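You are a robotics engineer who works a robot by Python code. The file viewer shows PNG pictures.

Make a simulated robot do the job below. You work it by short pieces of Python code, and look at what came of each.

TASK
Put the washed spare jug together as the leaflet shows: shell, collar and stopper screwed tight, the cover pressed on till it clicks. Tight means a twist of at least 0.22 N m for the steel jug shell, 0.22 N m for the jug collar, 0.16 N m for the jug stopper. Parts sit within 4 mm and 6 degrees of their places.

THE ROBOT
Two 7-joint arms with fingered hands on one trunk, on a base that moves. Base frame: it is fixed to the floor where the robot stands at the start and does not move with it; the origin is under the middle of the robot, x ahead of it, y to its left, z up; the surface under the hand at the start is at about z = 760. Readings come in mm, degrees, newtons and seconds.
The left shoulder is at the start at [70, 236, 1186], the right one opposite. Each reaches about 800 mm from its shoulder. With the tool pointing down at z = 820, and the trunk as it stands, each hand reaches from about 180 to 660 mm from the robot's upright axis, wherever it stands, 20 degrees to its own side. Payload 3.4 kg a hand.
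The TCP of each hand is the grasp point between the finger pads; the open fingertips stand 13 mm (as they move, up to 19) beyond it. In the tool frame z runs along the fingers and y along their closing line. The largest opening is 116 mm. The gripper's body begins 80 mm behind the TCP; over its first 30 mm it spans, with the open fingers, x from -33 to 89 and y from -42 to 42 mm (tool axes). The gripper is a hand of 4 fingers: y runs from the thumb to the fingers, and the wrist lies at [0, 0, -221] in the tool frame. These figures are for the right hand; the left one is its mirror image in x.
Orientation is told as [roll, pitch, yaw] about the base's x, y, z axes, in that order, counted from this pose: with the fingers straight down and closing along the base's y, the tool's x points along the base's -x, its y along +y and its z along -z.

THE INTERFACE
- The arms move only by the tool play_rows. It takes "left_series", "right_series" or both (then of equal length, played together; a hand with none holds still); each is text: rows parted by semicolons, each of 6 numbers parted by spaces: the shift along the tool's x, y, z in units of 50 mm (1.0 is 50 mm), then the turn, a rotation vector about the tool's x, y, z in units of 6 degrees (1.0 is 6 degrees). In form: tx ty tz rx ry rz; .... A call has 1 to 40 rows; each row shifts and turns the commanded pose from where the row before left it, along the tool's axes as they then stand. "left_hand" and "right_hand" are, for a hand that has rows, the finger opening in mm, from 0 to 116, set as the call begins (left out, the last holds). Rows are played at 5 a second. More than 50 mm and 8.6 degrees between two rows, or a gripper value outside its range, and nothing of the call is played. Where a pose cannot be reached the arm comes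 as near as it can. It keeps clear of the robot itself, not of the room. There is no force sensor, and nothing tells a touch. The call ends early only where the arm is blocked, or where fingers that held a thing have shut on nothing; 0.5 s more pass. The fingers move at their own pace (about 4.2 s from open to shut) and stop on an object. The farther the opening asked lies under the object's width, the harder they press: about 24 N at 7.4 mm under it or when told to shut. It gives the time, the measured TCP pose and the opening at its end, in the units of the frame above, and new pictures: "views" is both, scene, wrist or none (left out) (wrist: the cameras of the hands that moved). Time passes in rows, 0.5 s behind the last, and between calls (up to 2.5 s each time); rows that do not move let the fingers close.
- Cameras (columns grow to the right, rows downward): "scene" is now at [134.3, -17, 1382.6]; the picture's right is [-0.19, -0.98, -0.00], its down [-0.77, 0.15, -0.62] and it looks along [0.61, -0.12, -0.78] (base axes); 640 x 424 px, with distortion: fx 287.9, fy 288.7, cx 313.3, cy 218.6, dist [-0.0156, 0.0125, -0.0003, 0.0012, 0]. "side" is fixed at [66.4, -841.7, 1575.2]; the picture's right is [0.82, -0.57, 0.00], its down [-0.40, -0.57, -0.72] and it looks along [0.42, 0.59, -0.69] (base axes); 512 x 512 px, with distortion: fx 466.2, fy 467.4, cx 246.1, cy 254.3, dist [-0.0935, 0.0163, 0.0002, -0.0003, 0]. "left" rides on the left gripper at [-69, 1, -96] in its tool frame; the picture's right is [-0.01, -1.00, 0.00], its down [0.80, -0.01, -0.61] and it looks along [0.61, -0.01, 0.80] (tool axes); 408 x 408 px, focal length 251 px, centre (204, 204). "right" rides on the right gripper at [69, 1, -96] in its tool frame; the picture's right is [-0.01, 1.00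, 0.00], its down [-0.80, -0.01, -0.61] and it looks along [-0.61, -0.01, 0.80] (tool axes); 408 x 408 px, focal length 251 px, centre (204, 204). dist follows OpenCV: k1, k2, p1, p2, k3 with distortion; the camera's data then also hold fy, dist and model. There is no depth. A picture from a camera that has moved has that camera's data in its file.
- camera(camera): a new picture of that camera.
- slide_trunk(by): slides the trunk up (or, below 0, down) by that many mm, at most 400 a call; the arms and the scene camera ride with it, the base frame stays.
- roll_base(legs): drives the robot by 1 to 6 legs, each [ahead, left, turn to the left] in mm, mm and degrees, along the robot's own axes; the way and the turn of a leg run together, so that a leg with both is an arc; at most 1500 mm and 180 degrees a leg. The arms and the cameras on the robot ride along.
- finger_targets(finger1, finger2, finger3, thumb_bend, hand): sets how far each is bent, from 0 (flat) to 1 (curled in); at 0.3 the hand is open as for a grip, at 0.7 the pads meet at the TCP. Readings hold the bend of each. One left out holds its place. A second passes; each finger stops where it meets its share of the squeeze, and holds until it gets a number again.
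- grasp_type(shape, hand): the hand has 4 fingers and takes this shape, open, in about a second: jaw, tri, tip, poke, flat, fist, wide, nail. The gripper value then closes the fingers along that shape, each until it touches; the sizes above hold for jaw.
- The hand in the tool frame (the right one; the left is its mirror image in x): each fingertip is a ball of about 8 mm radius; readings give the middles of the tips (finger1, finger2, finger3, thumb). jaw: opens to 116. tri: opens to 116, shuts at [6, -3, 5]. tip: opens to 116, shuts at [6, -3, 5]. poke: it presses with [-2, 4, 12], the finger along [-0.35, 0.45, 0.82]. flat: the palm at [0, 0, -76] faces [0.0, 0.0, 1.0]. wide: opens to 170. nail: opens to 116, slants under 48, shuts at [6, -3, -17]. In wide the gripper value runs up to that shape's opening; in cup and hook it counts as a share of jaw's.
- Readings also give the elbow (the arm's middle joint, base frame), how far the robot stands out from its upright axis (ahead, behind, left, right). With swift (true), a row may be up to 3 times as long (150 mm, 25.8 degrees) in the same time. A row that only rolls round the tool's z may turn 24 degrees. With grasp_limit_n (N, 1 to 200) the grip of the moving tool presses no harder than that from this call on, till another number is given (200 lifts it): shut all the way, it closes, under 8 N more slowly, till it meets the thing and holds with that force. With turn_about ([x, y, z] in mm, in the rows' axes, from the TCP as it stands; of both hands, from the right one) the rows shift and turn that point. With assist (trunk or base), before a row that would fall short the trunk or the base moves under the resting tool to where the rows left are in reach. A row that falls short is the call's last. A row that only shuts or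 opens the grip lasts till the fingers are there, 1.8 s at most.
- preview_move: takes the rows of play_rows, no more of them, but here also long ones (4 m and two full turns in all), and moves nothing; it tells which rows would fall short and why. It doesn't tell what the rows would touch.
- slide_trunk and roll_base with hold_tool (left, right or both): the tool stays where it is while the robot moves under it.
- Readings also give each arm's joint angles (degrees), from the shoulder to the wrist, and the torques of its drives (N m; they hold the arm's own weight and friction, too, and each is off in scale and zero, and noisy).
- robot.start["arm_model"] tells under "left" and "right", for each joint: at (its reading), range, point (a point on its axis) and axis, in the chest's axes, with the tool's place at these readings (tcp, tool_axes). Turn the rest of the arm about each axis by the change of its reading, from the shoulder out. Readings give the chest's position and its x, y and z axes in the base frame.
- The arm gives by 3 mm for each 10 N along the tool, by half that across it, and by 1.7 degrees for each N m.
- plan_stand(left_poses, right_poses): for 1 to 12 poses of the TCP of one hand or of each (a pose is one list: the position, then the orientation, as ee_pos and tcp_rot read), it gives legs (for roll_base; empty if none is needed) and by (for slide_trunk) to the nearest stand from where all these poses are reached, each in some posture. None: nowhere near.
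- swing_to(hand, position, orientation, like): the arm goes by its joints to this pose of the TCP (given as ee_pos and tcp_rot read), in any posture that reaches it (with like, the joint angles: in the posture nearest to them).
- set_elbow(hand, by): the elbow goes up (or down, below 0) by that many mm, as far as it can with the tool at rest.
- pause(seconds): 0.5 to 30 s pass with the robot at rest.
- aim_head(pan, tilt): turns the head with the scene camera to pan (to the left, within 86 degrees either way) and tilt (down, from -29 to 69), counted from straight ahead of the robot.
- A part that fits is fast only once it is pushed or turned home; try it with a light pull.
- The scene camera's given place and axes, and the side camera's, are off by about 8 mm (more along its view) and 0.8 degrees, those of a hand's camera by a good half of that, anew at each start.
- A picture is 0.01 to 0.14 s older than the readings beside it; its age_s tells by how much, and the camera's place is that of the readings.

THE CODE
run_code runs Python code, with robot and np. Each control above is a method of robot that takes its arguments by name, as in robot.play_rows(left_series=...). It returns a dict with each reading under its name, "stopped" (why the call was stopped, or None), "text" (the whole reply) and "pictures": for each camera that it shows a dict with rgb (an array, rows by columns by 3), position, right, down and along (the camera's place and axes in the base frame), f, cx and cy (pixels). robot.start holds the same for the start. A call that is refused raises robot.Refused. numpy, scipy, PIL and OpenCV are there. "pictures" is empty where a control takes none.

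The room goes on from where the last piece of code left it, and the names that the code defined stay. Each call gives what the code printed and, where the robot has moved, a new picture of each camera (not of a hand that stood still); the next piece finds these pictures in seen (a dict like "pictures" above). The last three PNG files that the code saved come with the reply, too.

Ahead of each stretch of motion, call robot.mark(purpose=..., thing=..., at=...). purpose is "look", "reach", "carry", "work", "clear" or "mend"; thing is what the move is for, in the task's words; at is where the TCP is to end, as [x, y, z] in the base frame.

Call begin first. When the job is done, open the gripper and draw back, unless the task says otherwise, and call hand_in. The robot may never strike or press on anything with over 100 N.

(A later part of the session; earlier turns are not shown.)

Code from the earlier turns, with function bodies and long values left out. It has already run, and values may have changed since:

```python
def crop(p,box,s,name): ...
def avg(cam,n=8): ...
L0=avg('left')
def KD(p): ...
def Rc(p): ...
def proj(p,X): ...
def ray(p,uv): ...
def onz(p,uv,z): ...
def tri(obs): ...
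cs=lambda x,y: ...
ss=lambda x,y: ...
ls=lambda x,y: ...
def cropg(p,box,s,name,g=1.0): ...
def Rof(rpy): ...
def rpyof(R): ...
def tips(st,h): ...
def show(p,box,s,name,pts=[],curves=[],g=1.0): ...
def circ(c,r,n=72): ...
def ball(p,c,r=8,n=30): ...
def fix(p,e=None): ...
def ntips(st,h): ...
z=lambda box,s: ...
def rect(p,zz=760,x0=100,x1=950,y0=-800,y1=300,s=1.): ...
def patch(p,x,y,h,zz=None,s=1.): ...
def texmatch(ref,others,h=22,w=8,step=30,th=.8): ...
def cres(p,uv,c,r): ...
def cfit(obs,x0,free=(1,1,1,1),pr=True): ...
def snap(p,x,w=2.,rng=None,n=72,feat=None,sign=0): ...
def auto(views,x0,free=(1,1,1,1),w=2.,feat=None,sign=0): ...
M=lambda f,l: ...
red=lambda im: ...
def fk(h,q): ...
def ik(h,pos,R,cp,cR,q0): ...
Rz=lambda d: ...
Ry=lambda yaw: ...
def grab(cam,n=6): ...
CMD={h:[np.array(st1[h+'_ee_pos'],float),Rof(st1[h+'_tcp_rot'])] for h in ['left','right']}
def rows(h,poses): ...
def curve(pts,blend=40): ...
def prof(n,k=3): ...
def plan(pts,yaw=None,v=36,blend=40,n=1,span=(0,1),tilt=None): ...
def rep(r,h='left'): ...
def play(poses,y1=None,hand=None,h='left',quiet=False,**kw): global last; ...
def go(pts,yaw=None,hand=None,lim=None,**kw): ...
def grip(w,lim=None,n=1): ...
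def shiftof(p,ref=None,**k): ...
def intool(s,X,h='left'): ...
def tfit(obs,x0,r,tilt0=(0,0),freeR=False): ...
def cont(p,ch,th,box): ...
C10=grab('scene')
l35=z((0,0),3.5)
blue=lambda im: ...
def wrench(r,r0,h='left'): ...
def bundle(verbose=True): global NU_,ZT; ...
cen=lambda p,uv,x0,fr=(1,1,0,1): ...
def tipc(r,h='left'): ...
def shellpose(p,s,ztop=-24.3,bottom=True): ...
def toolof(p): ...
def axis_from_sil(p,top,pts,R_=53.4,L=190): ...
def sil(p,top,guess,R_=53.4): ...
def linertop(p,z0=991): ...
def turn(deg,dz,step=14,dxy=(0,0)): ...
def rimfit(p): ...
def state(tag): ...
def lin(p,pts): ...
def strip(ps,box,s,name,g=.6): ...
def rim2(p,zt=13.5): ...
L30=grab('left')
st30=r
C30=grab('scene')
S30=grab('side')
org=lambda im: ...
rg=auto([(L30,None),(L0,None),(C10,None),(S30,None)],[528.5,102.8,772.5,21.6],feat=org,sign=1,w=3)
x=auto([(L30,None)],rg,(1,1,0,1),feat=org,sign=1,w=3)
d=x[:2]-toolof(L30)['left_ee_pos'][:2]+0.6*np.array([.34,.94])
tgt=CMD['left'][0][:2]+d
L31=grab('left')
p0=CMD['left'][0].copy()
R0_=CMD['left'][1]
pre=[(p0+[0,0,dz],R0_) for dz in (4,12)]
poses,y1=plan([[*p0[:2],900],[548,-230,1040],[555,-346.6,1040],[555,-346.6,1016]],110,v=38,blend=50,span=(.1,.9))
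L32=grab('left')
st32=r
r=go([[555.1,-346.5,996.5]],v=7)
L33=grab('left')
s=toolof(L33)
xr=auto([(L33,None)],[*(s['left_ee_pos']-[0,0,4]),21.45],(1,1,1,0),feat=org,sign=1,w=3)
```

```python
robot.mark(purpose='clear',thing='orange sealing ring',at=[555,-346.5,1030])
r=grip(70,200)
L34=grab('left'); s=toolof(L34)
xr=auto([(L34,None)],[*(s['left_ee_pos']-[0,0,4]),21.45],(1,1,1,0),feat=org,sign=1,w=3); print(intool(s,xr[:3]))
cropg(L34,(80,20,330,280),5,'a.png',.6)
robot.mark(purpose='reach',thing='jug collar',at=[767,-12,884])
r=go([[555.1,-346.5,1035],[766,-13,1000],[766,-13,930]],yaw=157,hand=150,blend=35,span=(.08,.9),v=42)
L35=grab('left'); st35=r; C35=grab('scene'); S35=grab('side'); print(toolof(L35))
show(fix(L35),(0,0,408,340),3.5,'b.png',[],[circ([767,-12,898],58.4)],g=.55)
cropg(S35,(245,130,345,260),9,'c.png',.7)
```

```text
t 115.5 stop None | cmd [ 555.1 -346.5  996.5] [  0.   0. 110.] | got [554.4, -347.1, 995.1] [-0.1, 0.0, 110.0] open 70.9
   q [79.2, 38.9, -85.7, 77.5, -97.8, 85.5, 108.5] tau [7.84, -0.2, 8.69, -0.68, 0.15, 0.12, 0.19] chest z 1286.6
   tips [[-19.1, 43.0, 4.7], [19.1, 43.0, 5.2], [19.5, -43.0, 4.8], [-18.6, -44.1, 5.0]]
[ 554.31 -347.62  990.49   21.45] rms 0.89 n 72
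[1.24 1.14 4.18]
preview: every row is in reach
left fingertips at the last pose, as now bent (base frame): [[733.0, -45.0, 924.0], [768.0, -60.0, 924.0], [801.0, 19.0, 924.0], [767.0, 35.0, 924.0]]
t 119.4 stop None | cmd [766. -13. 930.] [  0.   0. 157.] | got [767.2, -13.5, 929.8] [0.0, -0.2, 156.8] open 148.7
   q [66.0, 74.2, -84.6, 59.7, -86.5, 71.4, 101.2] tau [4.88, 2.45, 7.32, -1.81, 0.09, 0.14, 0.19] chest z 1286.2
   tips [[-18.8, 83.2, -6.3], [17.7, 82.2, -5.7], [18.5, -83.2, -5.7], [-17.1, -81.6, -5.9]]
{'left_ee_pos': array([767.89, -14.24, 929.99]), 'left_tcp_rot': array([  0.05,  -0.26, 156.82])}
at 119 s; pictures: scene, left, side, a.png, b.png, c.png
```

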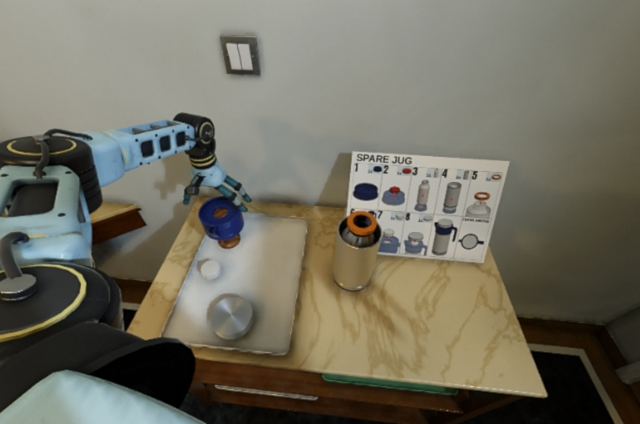

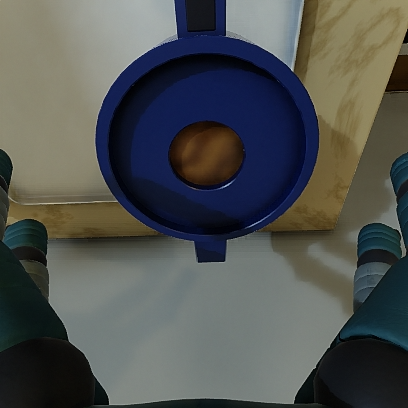

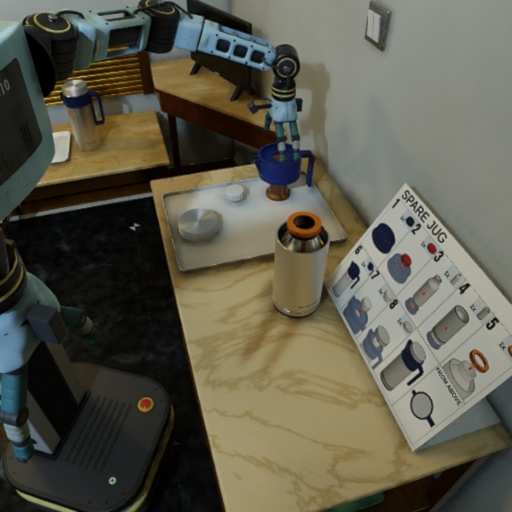

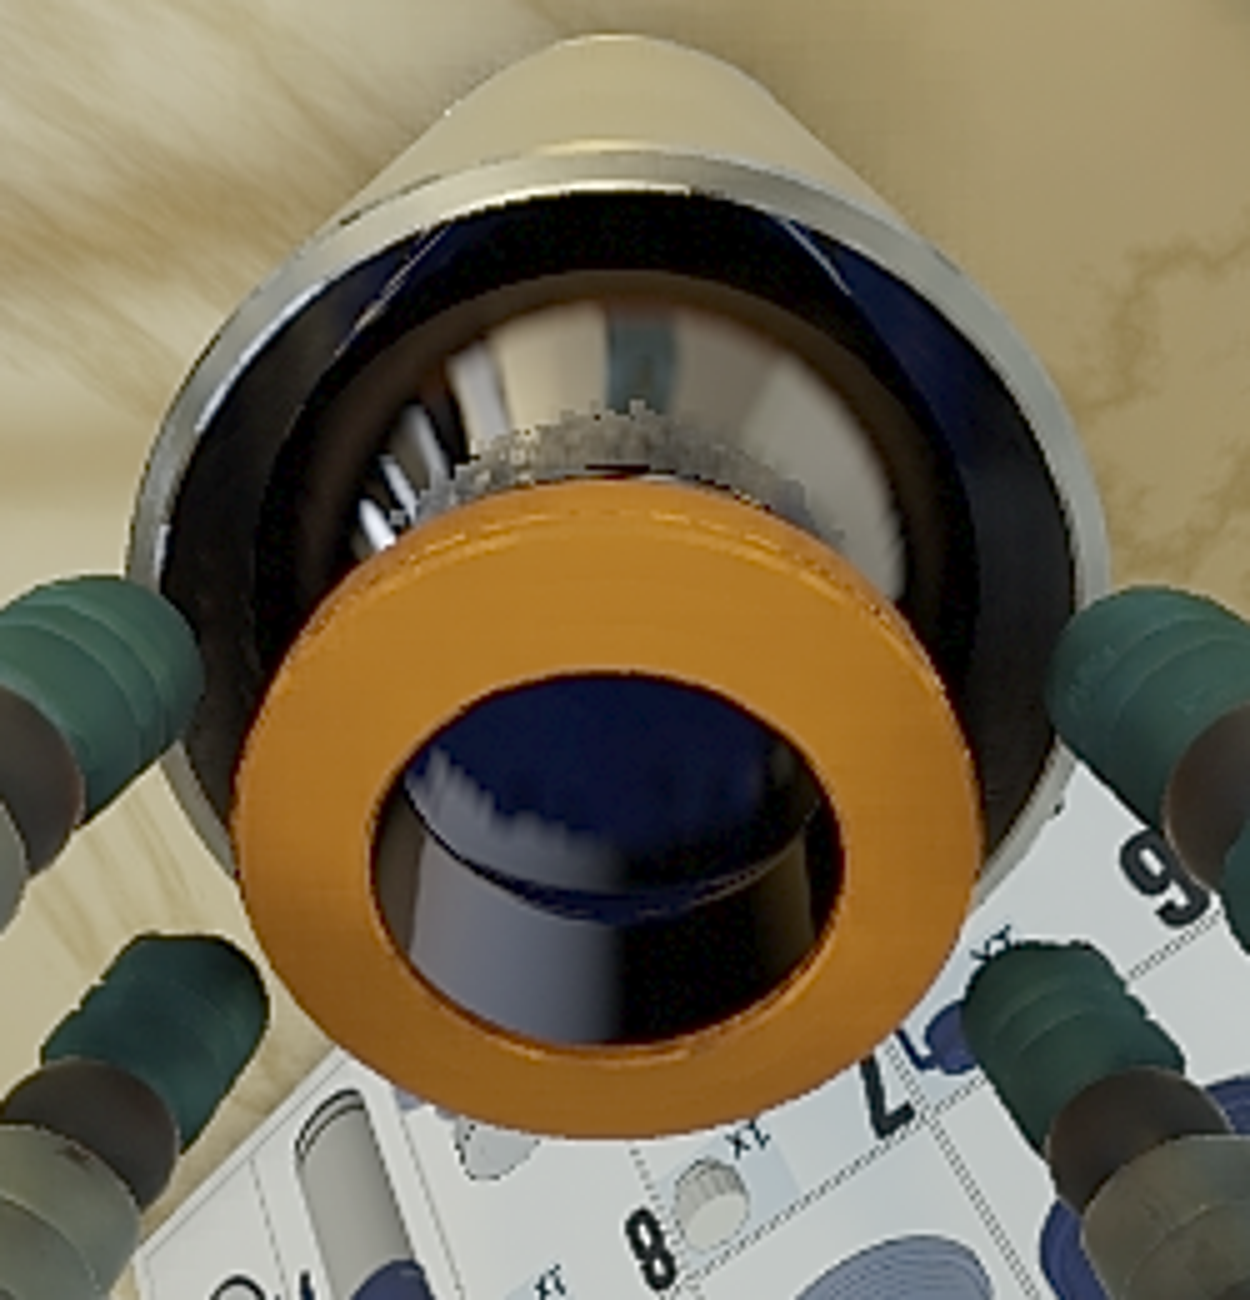

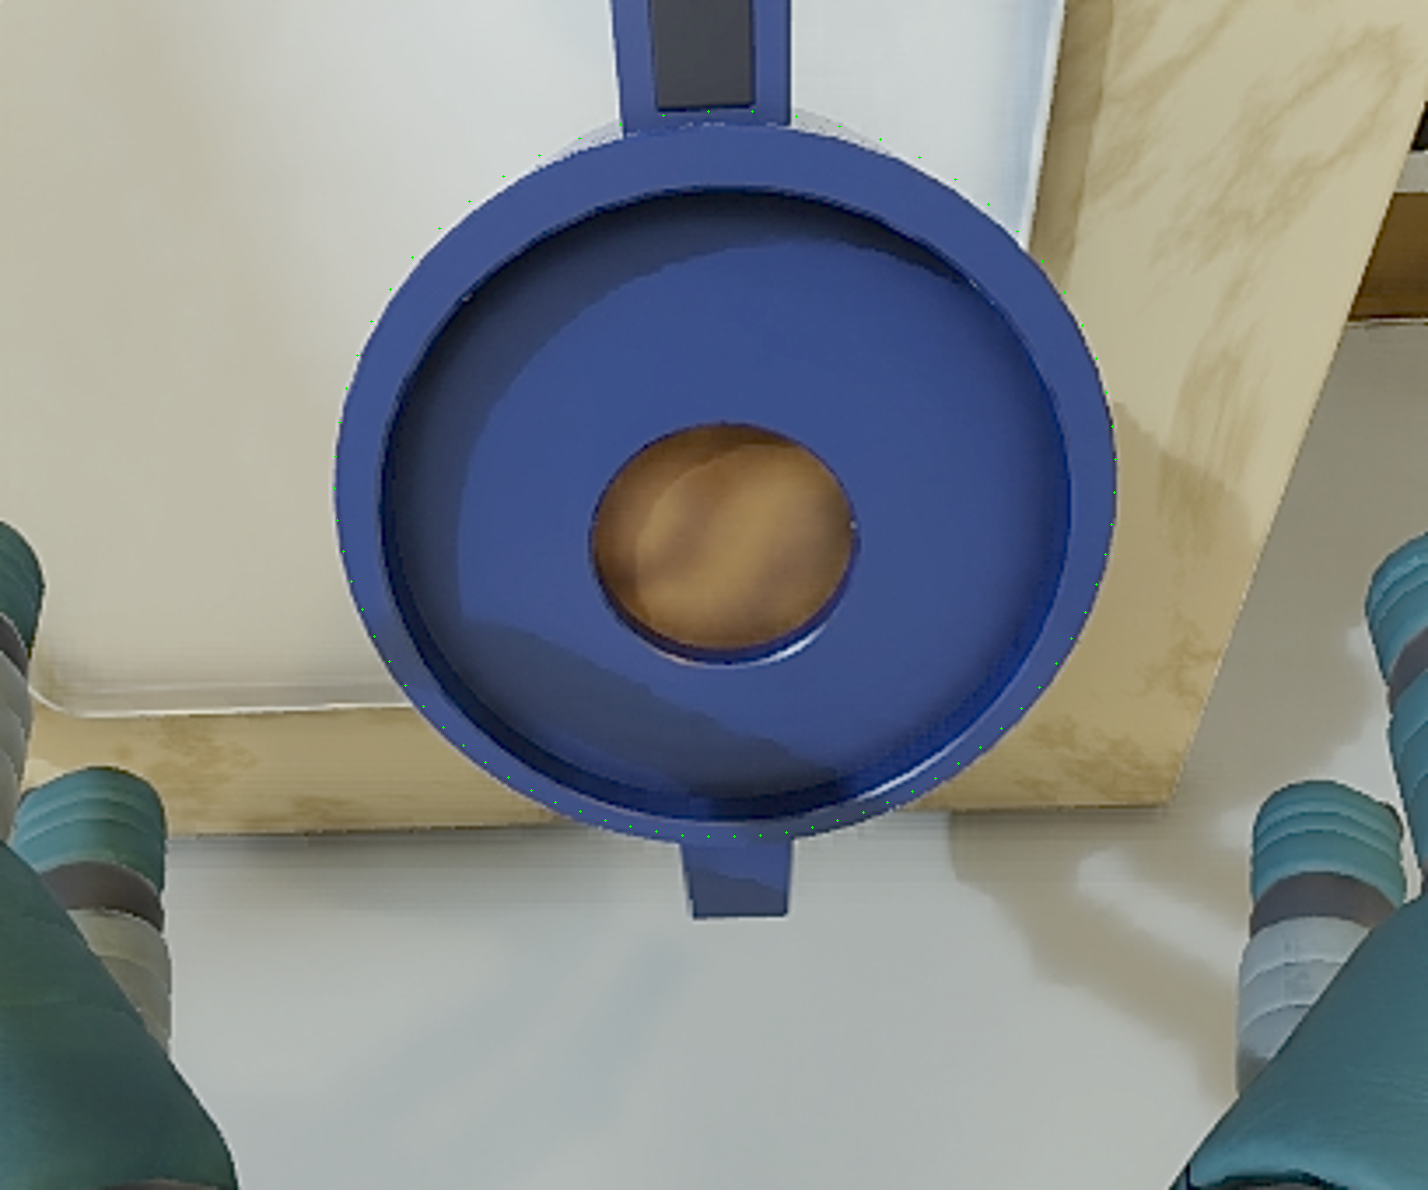

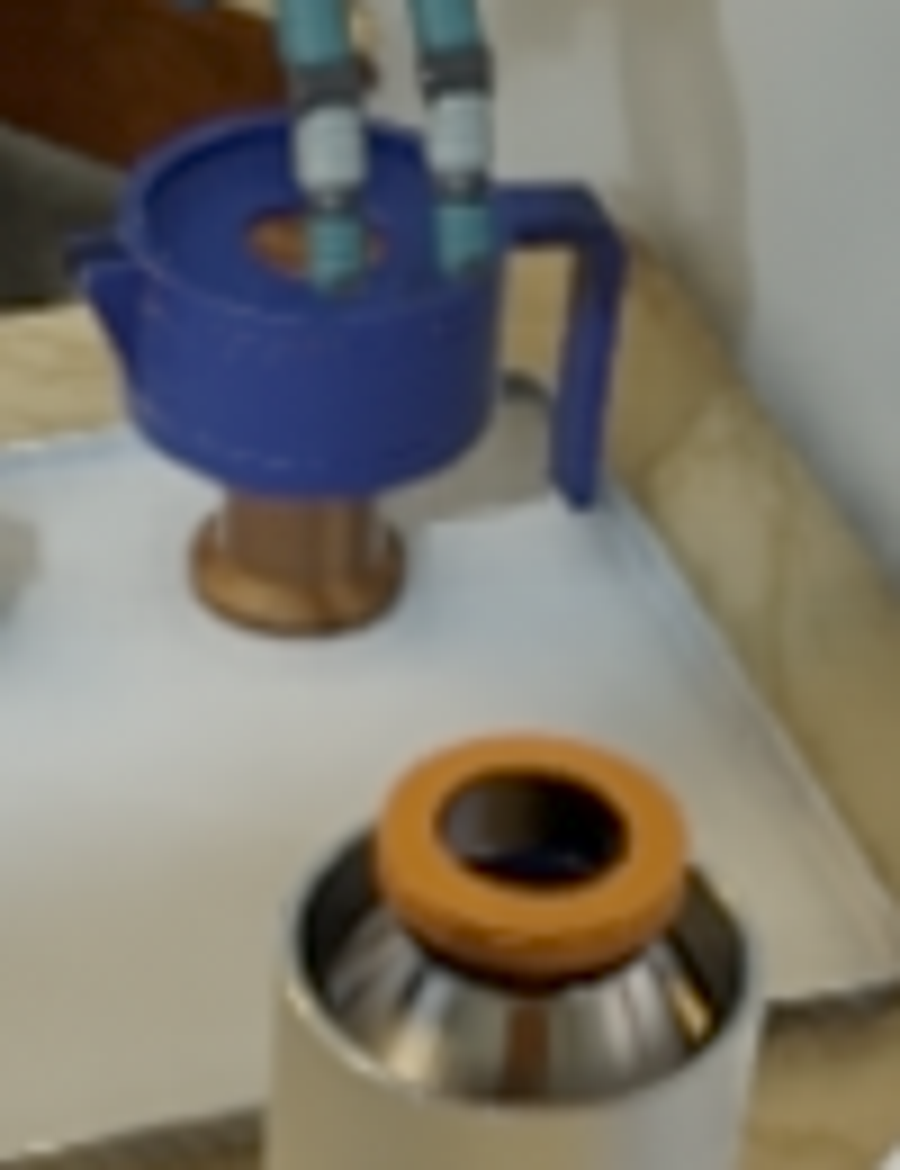

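```python
bl=lambda im:im[...,2]-im[...,0]
co=M(l35,[(335,490),(1117,485),(620,137),(800,133),(680,840),(795,838),(420,265),(1030,250),(420,725),(1010,735),(530,178),(900,165)])
col=auto([(L35,[(175,320),(-5,140)]),(S30,[(10,120)]),(C30,[(15,80),(-70,-40)]),(C10,[(15,80),(-70,-40)])],[769,-12.5,898,58.3],feat=bl,sign=-1,w=3)
x=cfit([(L35,co)],col,(1,1,0,1)); print(intool(toolof(L35),x[:3])); tfit([(L35,co)],x[:3],x[3])
print('inner lip'); cfit([(L35,M(l35,[(378,490),(1073,490),(725,185),(735,822)]))],x,(0,0,0,1))
print('hole'); cfit([(L35,M(l35,[(587,540),(861,540),(724,419),(727,668)]))],[*x[:2],890,21],(0,0,1,1)); cfit([(L35,M(l35,[(595,535),(852,535),(724,650)]))],[*x[:2],885,21],(0,0,1,1))
s9=z((245,130),9)
print('bottom'); cfit([(S35,M(s9,[(310,499),(200,476),(420,471),(140,430),(480,420)]))],[*col[:2],835,58.2],(0,0,1,0))
u_=np.array([np.cos(np.radians(-21)),np.sin(np.radians(-21)),0]); n_=np.array([-u_[1],u_[0],0]); q=fix(S35)
for uv in [(585,510),(625,255),(75,262)]:
    d=ray(q,s9(*uv))[0]; P=q['position']+d*((col[:3]-10*n_-q['position'])@n_)/(d@n_); print((P-col[:3])@u_,P[2])
print('ring on liner'); auto([(C35,None),(S35,None)],[554.5,-347,992,21.4],feat=org,sign=1,w=1.5); auto([(C35,[(-100,40)]),(S35,[(-20,110)])],[554.5,-347,992,33.7],(1,1,1,0),feat=org,sign=-1,w=1.5)
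print('shell'); auto([(C35,[(60,240)]),(S35,[(130,320)])],[554.5,-347,959,49.7],sign=1,w=1.5)
```

```text
[768.41 -12.56 898.61  58.66] rms 0.3 n 117
[768.71 -12.52 898.61  58.73] rms 0.81 n 12
[ 0.22 -1.93 31.38]
tfit [768.75 -12.38 898.91  -0.01   0.98] rms 0.88
inner lip
[768.71 -12.52 898.61  52.73] rms 0.71 n 4
hole
[768.71 -12.52 890.08  22.24] rms 0.23 n 4
[768.71 -12.52 885.31  21.48] rms 0.56 n 3
bottom
[768.41 -12.56 835.34  58.2 ] rms 0.48 n 5
92.22186911379104 778.4392242820736
96.22950572141117 873.9136831541705
-78.99558259627409 899.4316023226618
ring on liner
[ 552.94 -348.32  994.48   20.05] rms 0.16 n 144
[ 554.   -348.18  992.41   33.7 ] rms 0.15 n 56
shell
[ 554.74 -347.52  957.77   49.69] rms 0.16 n 73
at 119 s; pictures: none, as the robot has not moved
```

```python
tgt=CMD['left'][0][:2]+[0.82-.37,1.72+.16]
r=go([[*tgt,912],[*tgt,889.5]],hand=130,v=14,blend=6)
r=grip(0)
L36=grab('left'); st36=r
def colfit(p,zt=-9):
    s=toolof(p); yw=s['left_tcp_rot'][2]; rg=[(yw+16,yw+55),(yw-55,yw-18),(yw+84,yw+96),(yw-96,yw-84),(yw+125,yw+165),(yw-165,yw-125)]
    x=np.r_[s['left_ee_pos']-[0,0,zt],58.7]
    for w in (6,4,2): u=snap(p,x,w,rg,n=120,feat=bl,sign=-1); x=cfit([(p,u)],x,(1,1,1,0),False)
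    print(s,x,intool(s,x[:3])); tfit([(p,u)],x[:3],58.7); return x
x=colfit(L36); print(tipc(r))
show(fix(L36),(0,0,408,360),3.5,'a.png',[],[circ(x[:3],x[3])],g=.55)
```

```text
preview: every row is in reach
left fingertips at the last pose, as now bent (base frame): [[717.0, -80.0, 895.0], [753.0, -94.0, 895.0], [818.0, 58.0, 895.0], [783.0, 71.0, 895.0]]
t 120.7 stop None | cmd [766.45 -11.12 889.5 ] [  0.   0. 157.] | got [767.1, -12.5, 888.6] [0.0, -0.1, 156.7] open 128.3
   q [61.4, 69.9, -85.3, 53.6, -84.2, 66.4, 98.6] tau [4.52, 3.37, 6.54, -2.22, 0.06, -0.02, 0.26] chest z 1286.2
   tips [[-19.5, 71.2, 0.8], [19.1, 72.5, 1.0], [19.4, -71.7, 0.8], [-18.0, -73.1, 0.1]]
t 122.0 stop None | cmd [766.45 -11.12 889.5 ] [  0.   0. 157.] | got [767.2, -12.3, 889.5] [0.0, -0.1, 156.7] open 113.1
   q [61.5, 69.9, -85.3, 53.7, -84.4, 66.5, 98.7] tau [4.1, 2.0, 5.79, -1.61, 0.42, 0.14, 0.2] chest z 1286.3
   tips [[-18.8, 65.1, 4.6], [18.6, 64.4, 5.7], [19.2, -65.6, 4.7], [-18.7, -63.7, 4.1]]
{'left_ee_pos': array([766.5 , -12.66, 890.54]), 'left_tcp_rot': array([  0.07,  -0.05, 156.86])} [766.83 -12.5  898.82  58.7 ] [ 0.22 -0.27 -8.29]
tfit [766.83 -12.46 898.76  -0.14  -0.06] rms 0.22
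[ 1.02  0.04 67.44]
at 122 s; pictures: scene, left, side, a.png
```

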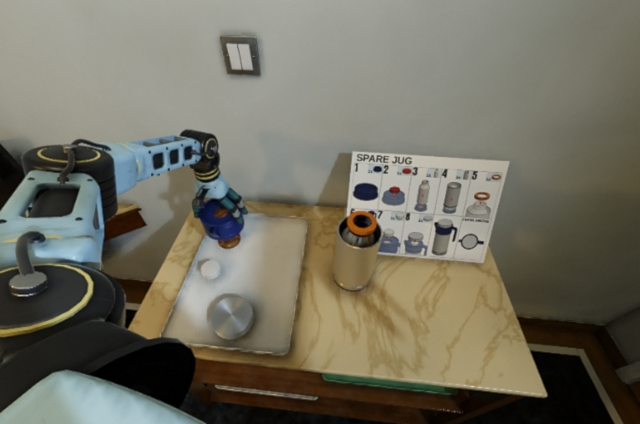

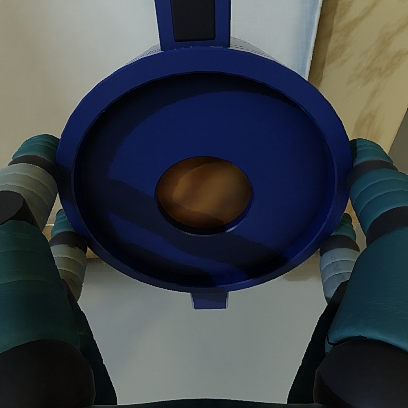

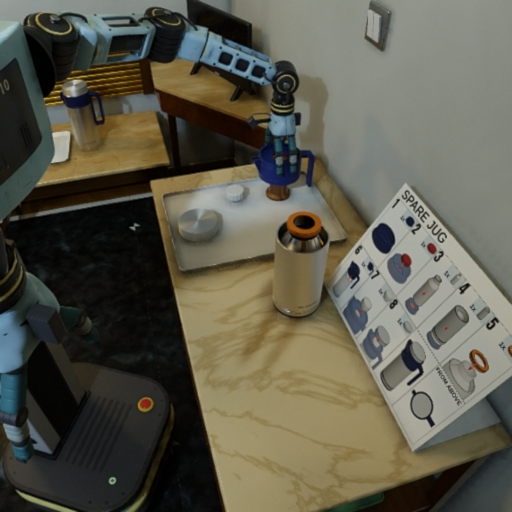

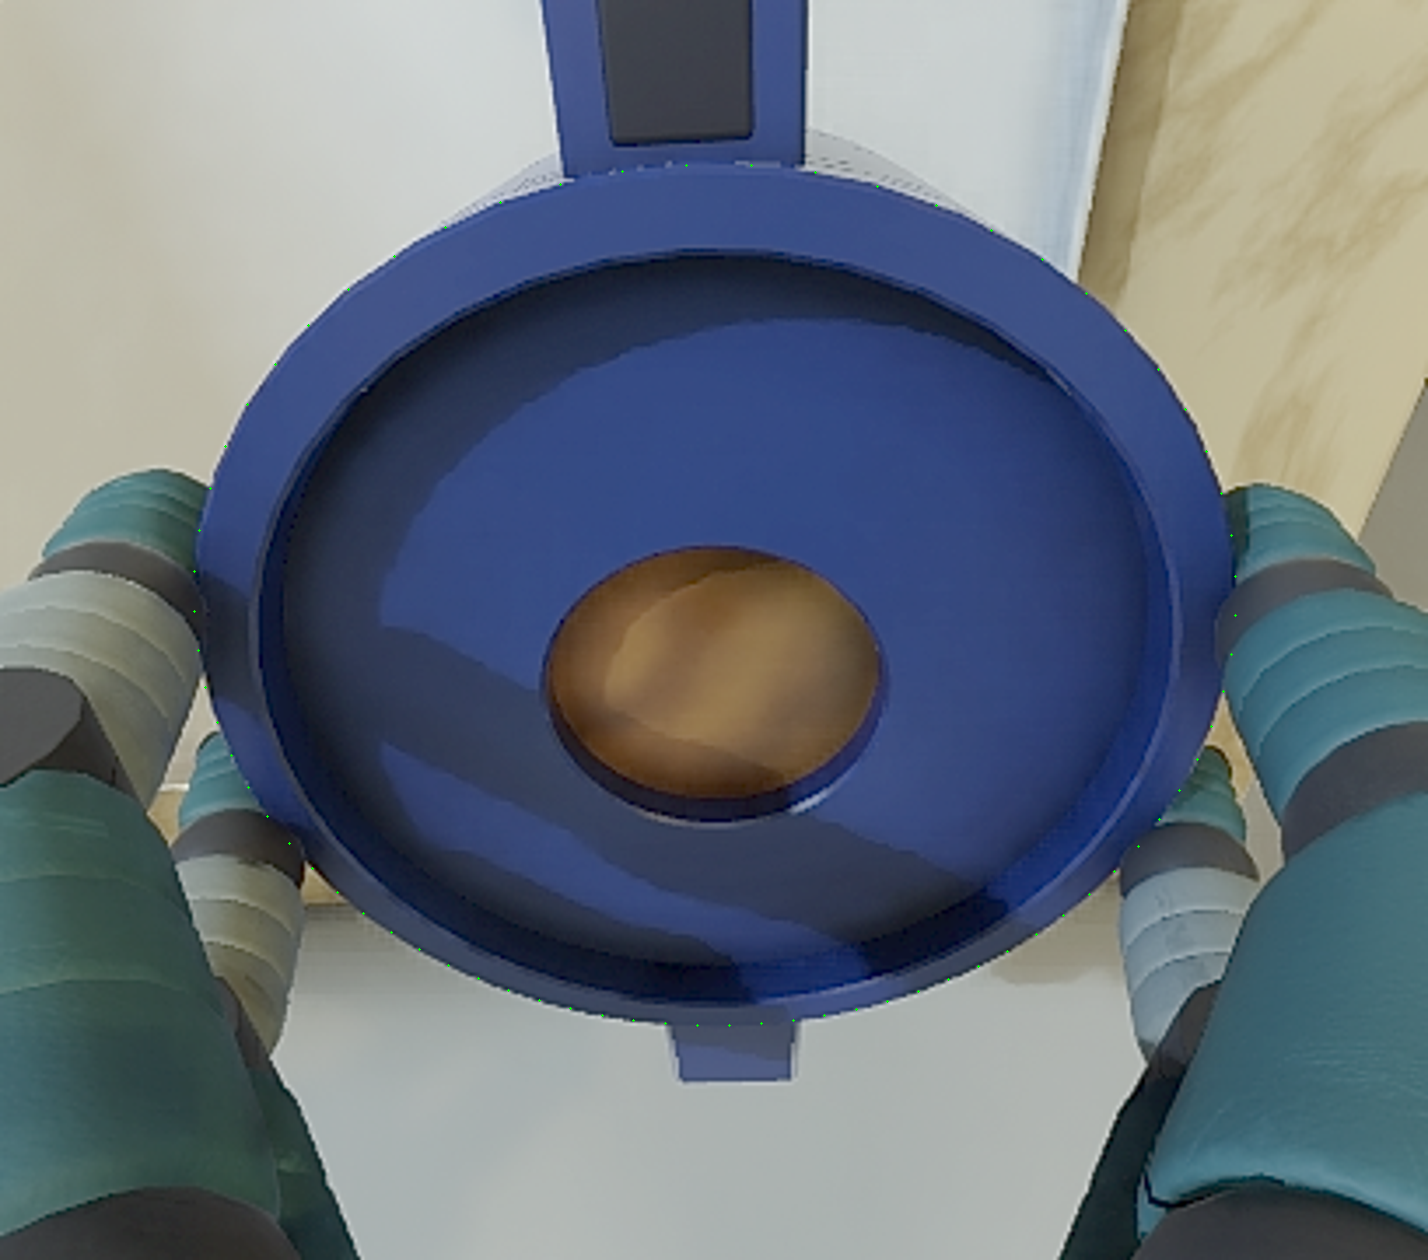

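```python
robot.mark(purpose='carry',thing='jug collar',at=[554.6,-347,1005])
r=go([[*tgt,915]],v=10)
L37=grab('left'); st37=r; x=colfit(L37,-8.3)
```

```text
preview: every row is in reach
left fingertips at the last pose, as now bent (base frame): [[725.0, -64.0, 909.0], [760.0, -78.0, 909.0], [811.0, 42.0, 910.0], [775.0, 55.0, 909.0]]
t 123.2 stop None | cmd [766.45 -11.12 915.  ] [  0.   0. 157.] | got [767.3, -10.3, 915.2] [-0.1, -0.1, 156.7] open 113.2
   q [63.9, 72.9, -84.4, 57.6, -85.8, 69.6, 100.1] tau [5.23, 3.56, 8.03, -2.49, 0.17, 0.19, 0.2] chest z 1286.2
   tips [[-18.8, 65.1, 4.6], [18.6, 64.4, 5.7], [18.5, -66.3, 5.2], [-18.7, -63.7, 4.1]]
{'left_ee_pos': array([767.08, -11.37, 914.58]), 'left_tcp_rot': array([  0.1 ,  -0.18, 156.83])} [767.18 -11.22 921.47  58.7 ] [ 0.02 -0.16 -6.89]
tfit [767.3  -11.25 922.09   0.19   1.07] rms 0.21
at 123 s; pictures: scene, left, side
```

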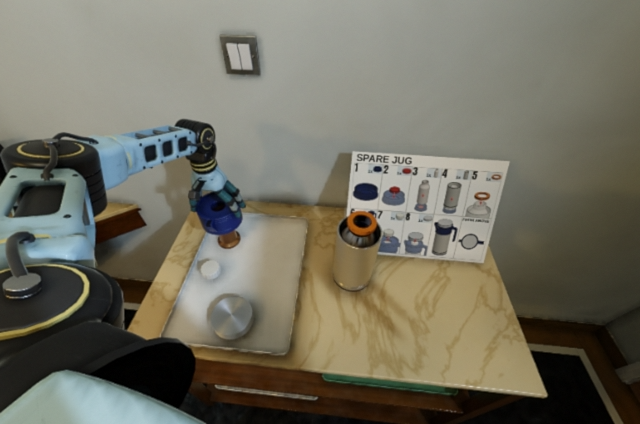

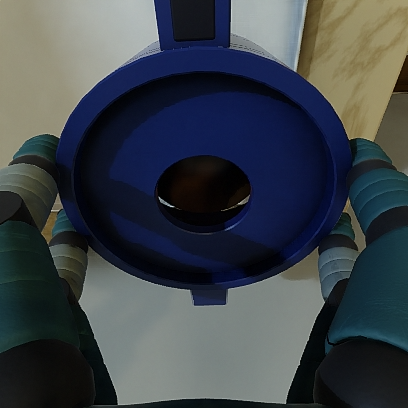

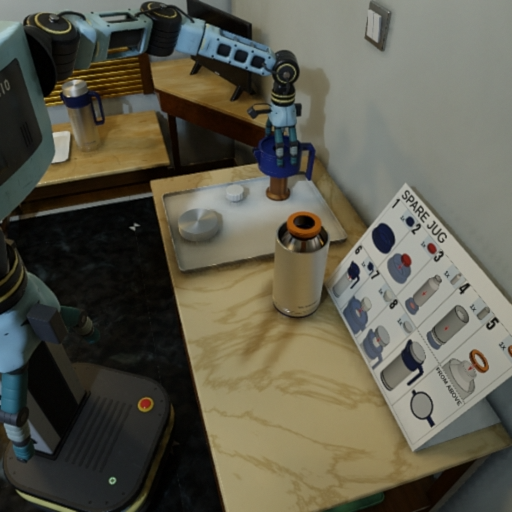

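```python
r=robot.pause(seconds=1.5); rep(r)
L38=grab('left'); x=colfit(L38,-7)
```

```text
t 124.7 stop None | cmd [766.45 -11.12 915.  ] [  0.   0. 157.] | got [767.3, -10.3, 915.2] [0.0, -0.1, 156.7] open 113.4
   q [63.9, 72.9, -84.3, 57.5, -85.8, 69.7, 100.0] tau [5.04, 3.64, 7.59, -2.0, 0.12, 0.06, 0.16] chest z 1286.2
   tips [[-18.8, 65.1, 4.6], [18.6, 64.4, 5.7], [19.1, -65.1, 3.8], [-17.9, -65.0, 4.8]]
{'left_ee_pos': array([767.03, -11.37, 914.65]), 'left_tcp_rot': array([  0.13,  -0.2 , 156.85])} [767.38 -11.25 922.    58.7 ] [ 0.24 -0.23 -7.35]
tfit [767.42 -11.25 922.25   0.04   0.43] rms 0.18
at 125 s; pictures: scene, side
```

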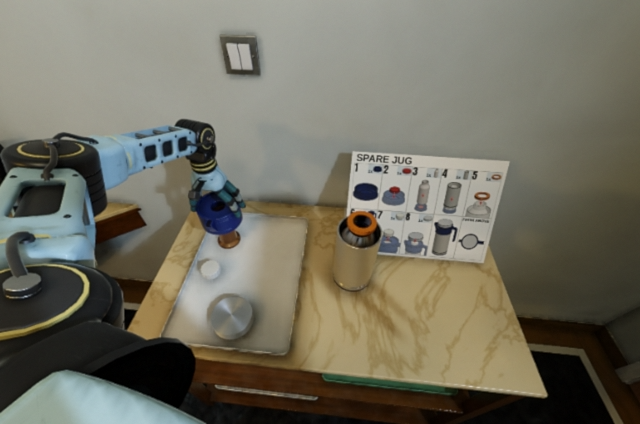

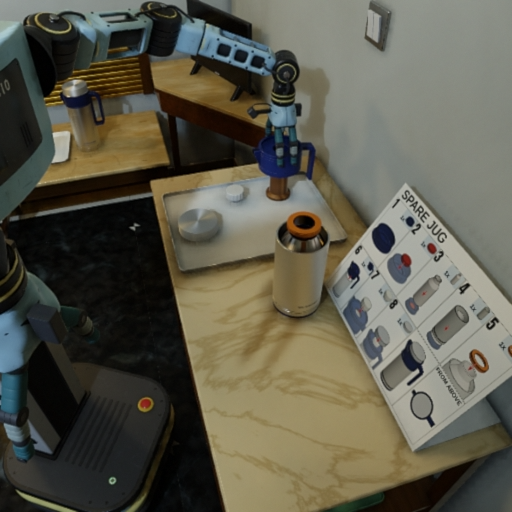

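```python
r=go([[*tgt,1000],[610,-260,1078],[555.0,-346.5,1078],[555.0,-346.5,1021]],yaw=165,v=30,blend=30,span=(.2,.85))
L39=grab('left'); st39=r; x=colfit(L39,-7.3); C39=grab('scene'); S39=grab('side')
J=[554.6,-347.3]
show(fix(L39),(120,0,290,260),5,'a.png',[],[circ([554,-348,992.4],21.4),circ([554,-348,992.4],33.7),circ([*J,765],53.4)],g=.5)
cur=[circ([*J,965],58.5),circ([*J,1028.5],58.7),circ([*J,900],53.4)]
show(fix(C39),(320,170,405,290),10,'b.png',[],cur,g=.7);show(fix(S39),(260,180,355,300),10,'c.png',[],cur,g=.7)
```

```text
preview: every row is in reach
left fingertips at the last pose, as now bent (base frame): [[520.0, -404.0, 1015.0], [557.0, -413.0, 1015.0], [590.0, -288.0, 1016.0], [555.0, -278.0, 1015.0]]
t 130.0 stop None | cmd [ 555.  -346.5 1021. ] [  0.  -0. 165.] | got [555.5, -346.8, 1021.3] [0.1, 0.0, 164.6] open 113.3
   q [81.5, 39.7, -84.6, 79.0, -96.4, 88.5, 163.4] tau [8.02, -0.35, 9.37, -0.52, 0.17, 0.08, 0.17] chest z 1285.2
   tips [[-19.0, 64.0, 4.9], [18.6, 64.4, 5.7], [19.1, -65.1, 3.8], [-17.9, -65.0, 4.8]]
{'left_ee_pos': array([ 554.5 , -345.8 , 1019.55]), 'left_tcp_rot': array([  0.27,  -0.28, 164.65])} [ 554.95 -345.38 1026.84   58.7 ] [ 0.29 -0.49 -7.29]
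tfit [ 554.93 -345.38 1026.69    0.04   -0.2 ] rms 0.21
at 130 s; pictures: scene, left, side, a.png, b.png, c.png
```

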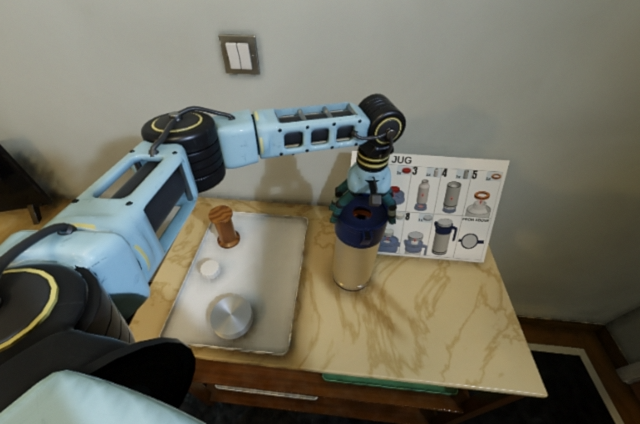

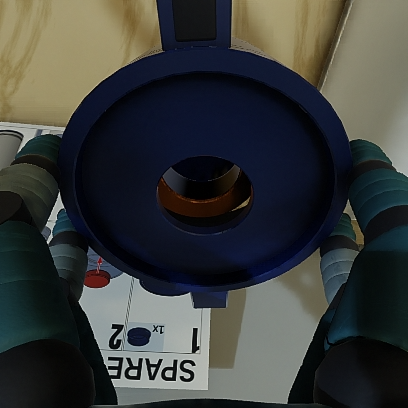

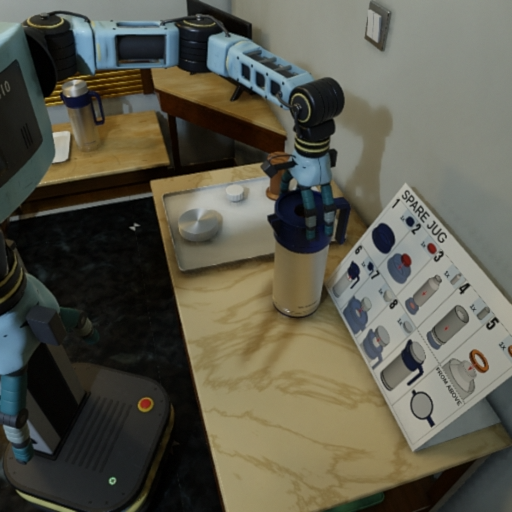

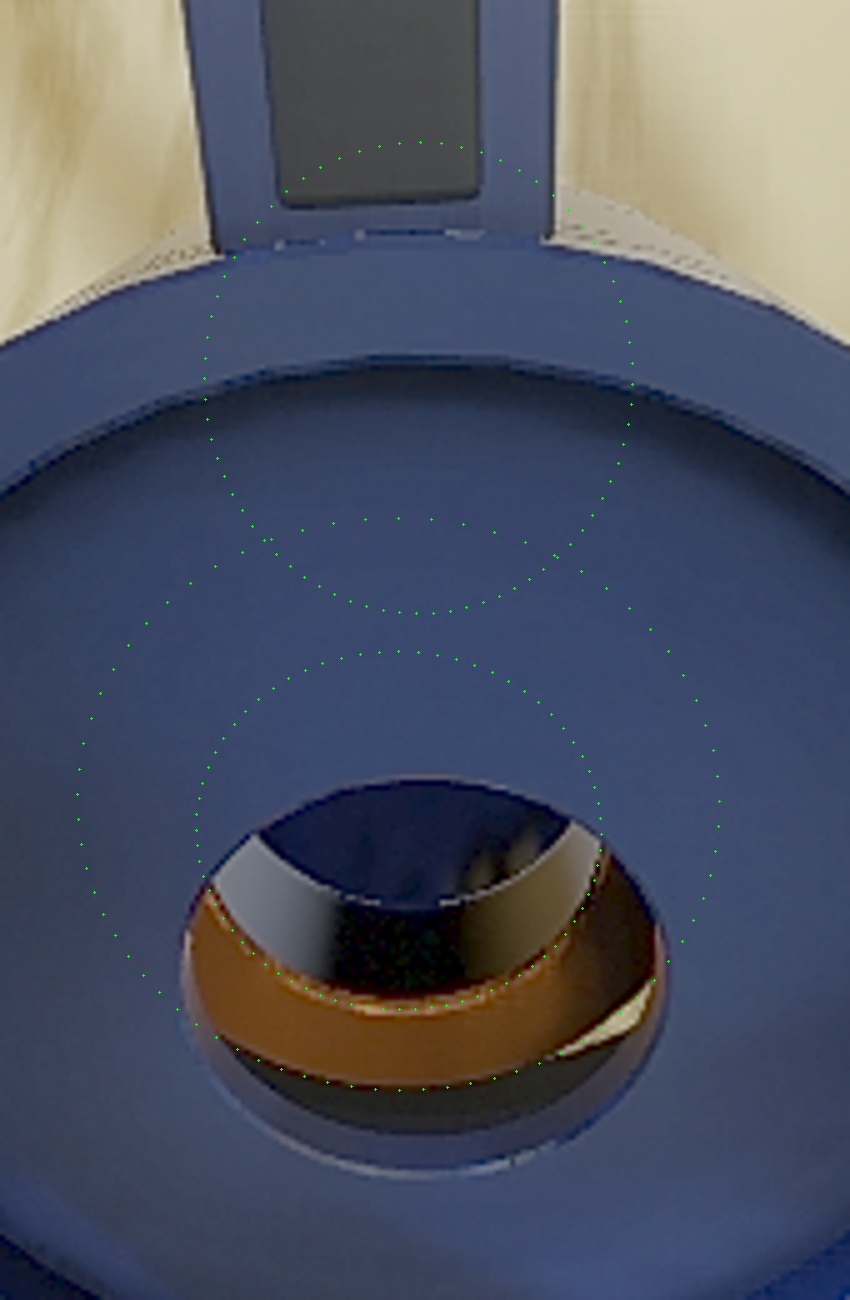

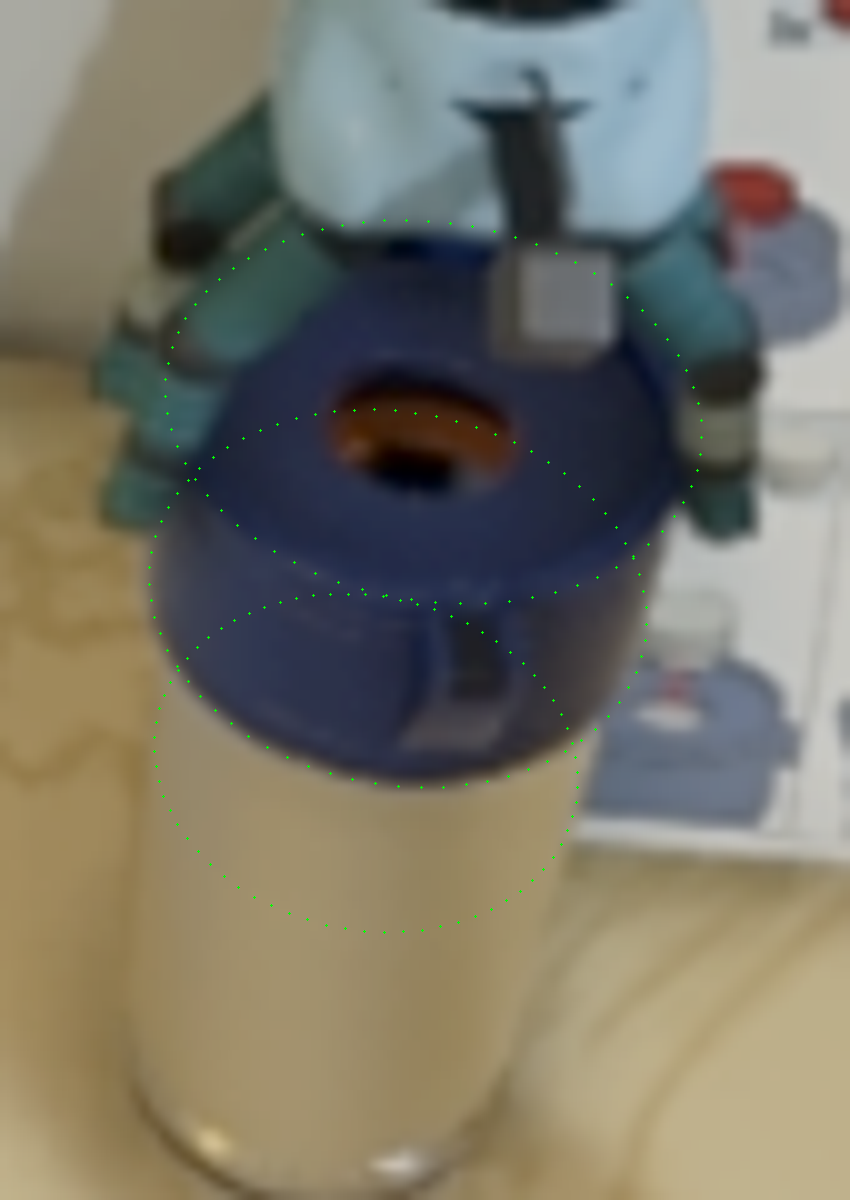

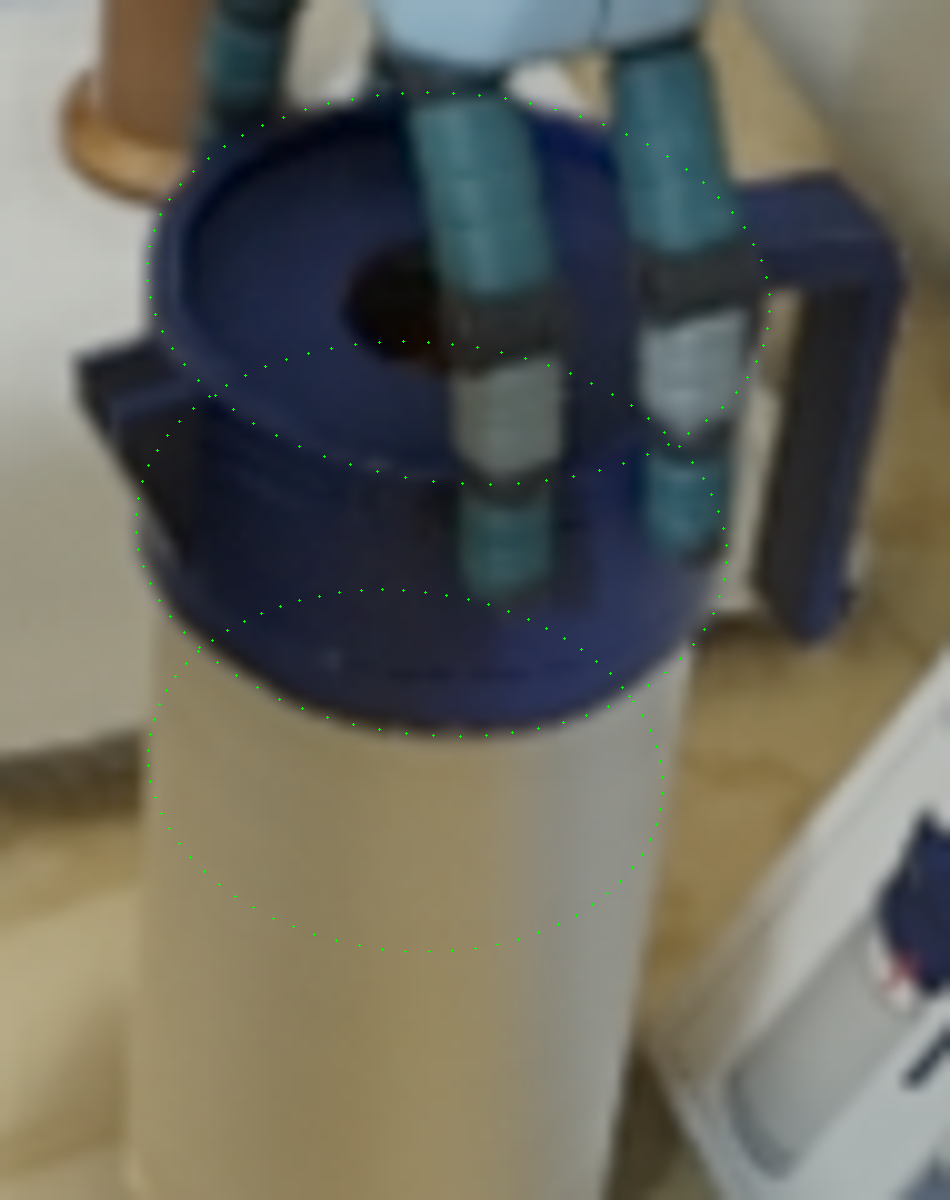

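```python
r=go([[554.9,-347.9,1019],[554.9,-347.9,1007]],v=5,blend=1.5); F=wrench(r,st39); print(F)
for zc in (1003,999.5):
    if F[2]>3.5: break
    r=go([[554.9,-347.9,zc]],v=8,n=2); F=wrench(r,st39); print(F)
L40=grab('left'); st40=r; x=colfit(L40,-7.5)
show(fix(L40),(0,0,408,360),3.5,'a.png',[],[circ(x[:3],x[3])],g=.5)
```

```text
preview: every row is in reach
left fingertips at the last pose, as now bent (base frame): [[520.0, -404.0, 1001.0], [557.0, -414.0, 1001.0], [590.0, -290.0, 1002.0], [555.0, -280.0, 1001.0]]
t 131.2 stop None | cmd [ 554.9 -347.9 1007. ] [  0.  -0. 165.] | got [553.5, -347.1, 1007.7] [0.0, 0.0, 164.6] open 113.2
   q [80.3, 39.0, -85.1, 78.0, -97.1, 87.1, 163.2] tau [7.31, -0.81, 8.4, -0.78, 0.22, -0.1, 0.18] chest z 1285.3
   tips [[-19.0, 64.0, 4.9], [18.6, 64.4, 5.7], [19.8, -65.9, 4.1], [-17.9, -65.0, 4.8]]
[0.12 0.82 2.38]
preview: every row is in reach
left fingertips at the last pose, as now bent (base frame): [[520.0, -404.0, 997.0], [557.0, -414.0, 997.0], [591.0, -289.0, 998.0], [555.0, -280.0, 997.0]]
t 132.0 stop None | cmd [ 554.9 -347.9 1003. ] [  0.  -0. 165.] | got [554.0, -347.9, 1006.6] [0.1, 0.0, 164.6] open 113.2
   q [80.2, 38.8, -85.1, 77.3, -97.1, 86.9, 162.8] tau [5.04, -0.98, 5.12, -1.14, 0.12, -0.2, 0.17] chest z 1285.8
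   tips [[-19.0, 64.0, 4.9], [18.6, 64.4, 5.7], [19.8, -65.9, 4.1], [-17.9, -65.0, 4.8]]
[-0.39  1.26  9.12]
{'left_ee_pos': array([ 555.09, -348.14, 1006.02]), 'left_tcp_rot': array([  0.13,  -0.07, 164.59])} [ 555.58 -347.52 1014.17   58.7 ] [ 0.3  -0.7  -8.16]
tfit [ 555.56 -347.49 1014.08   -0.16   -0.2 ] rms 0.18
at 132 s; pictures: scene, left, side, a.png
```

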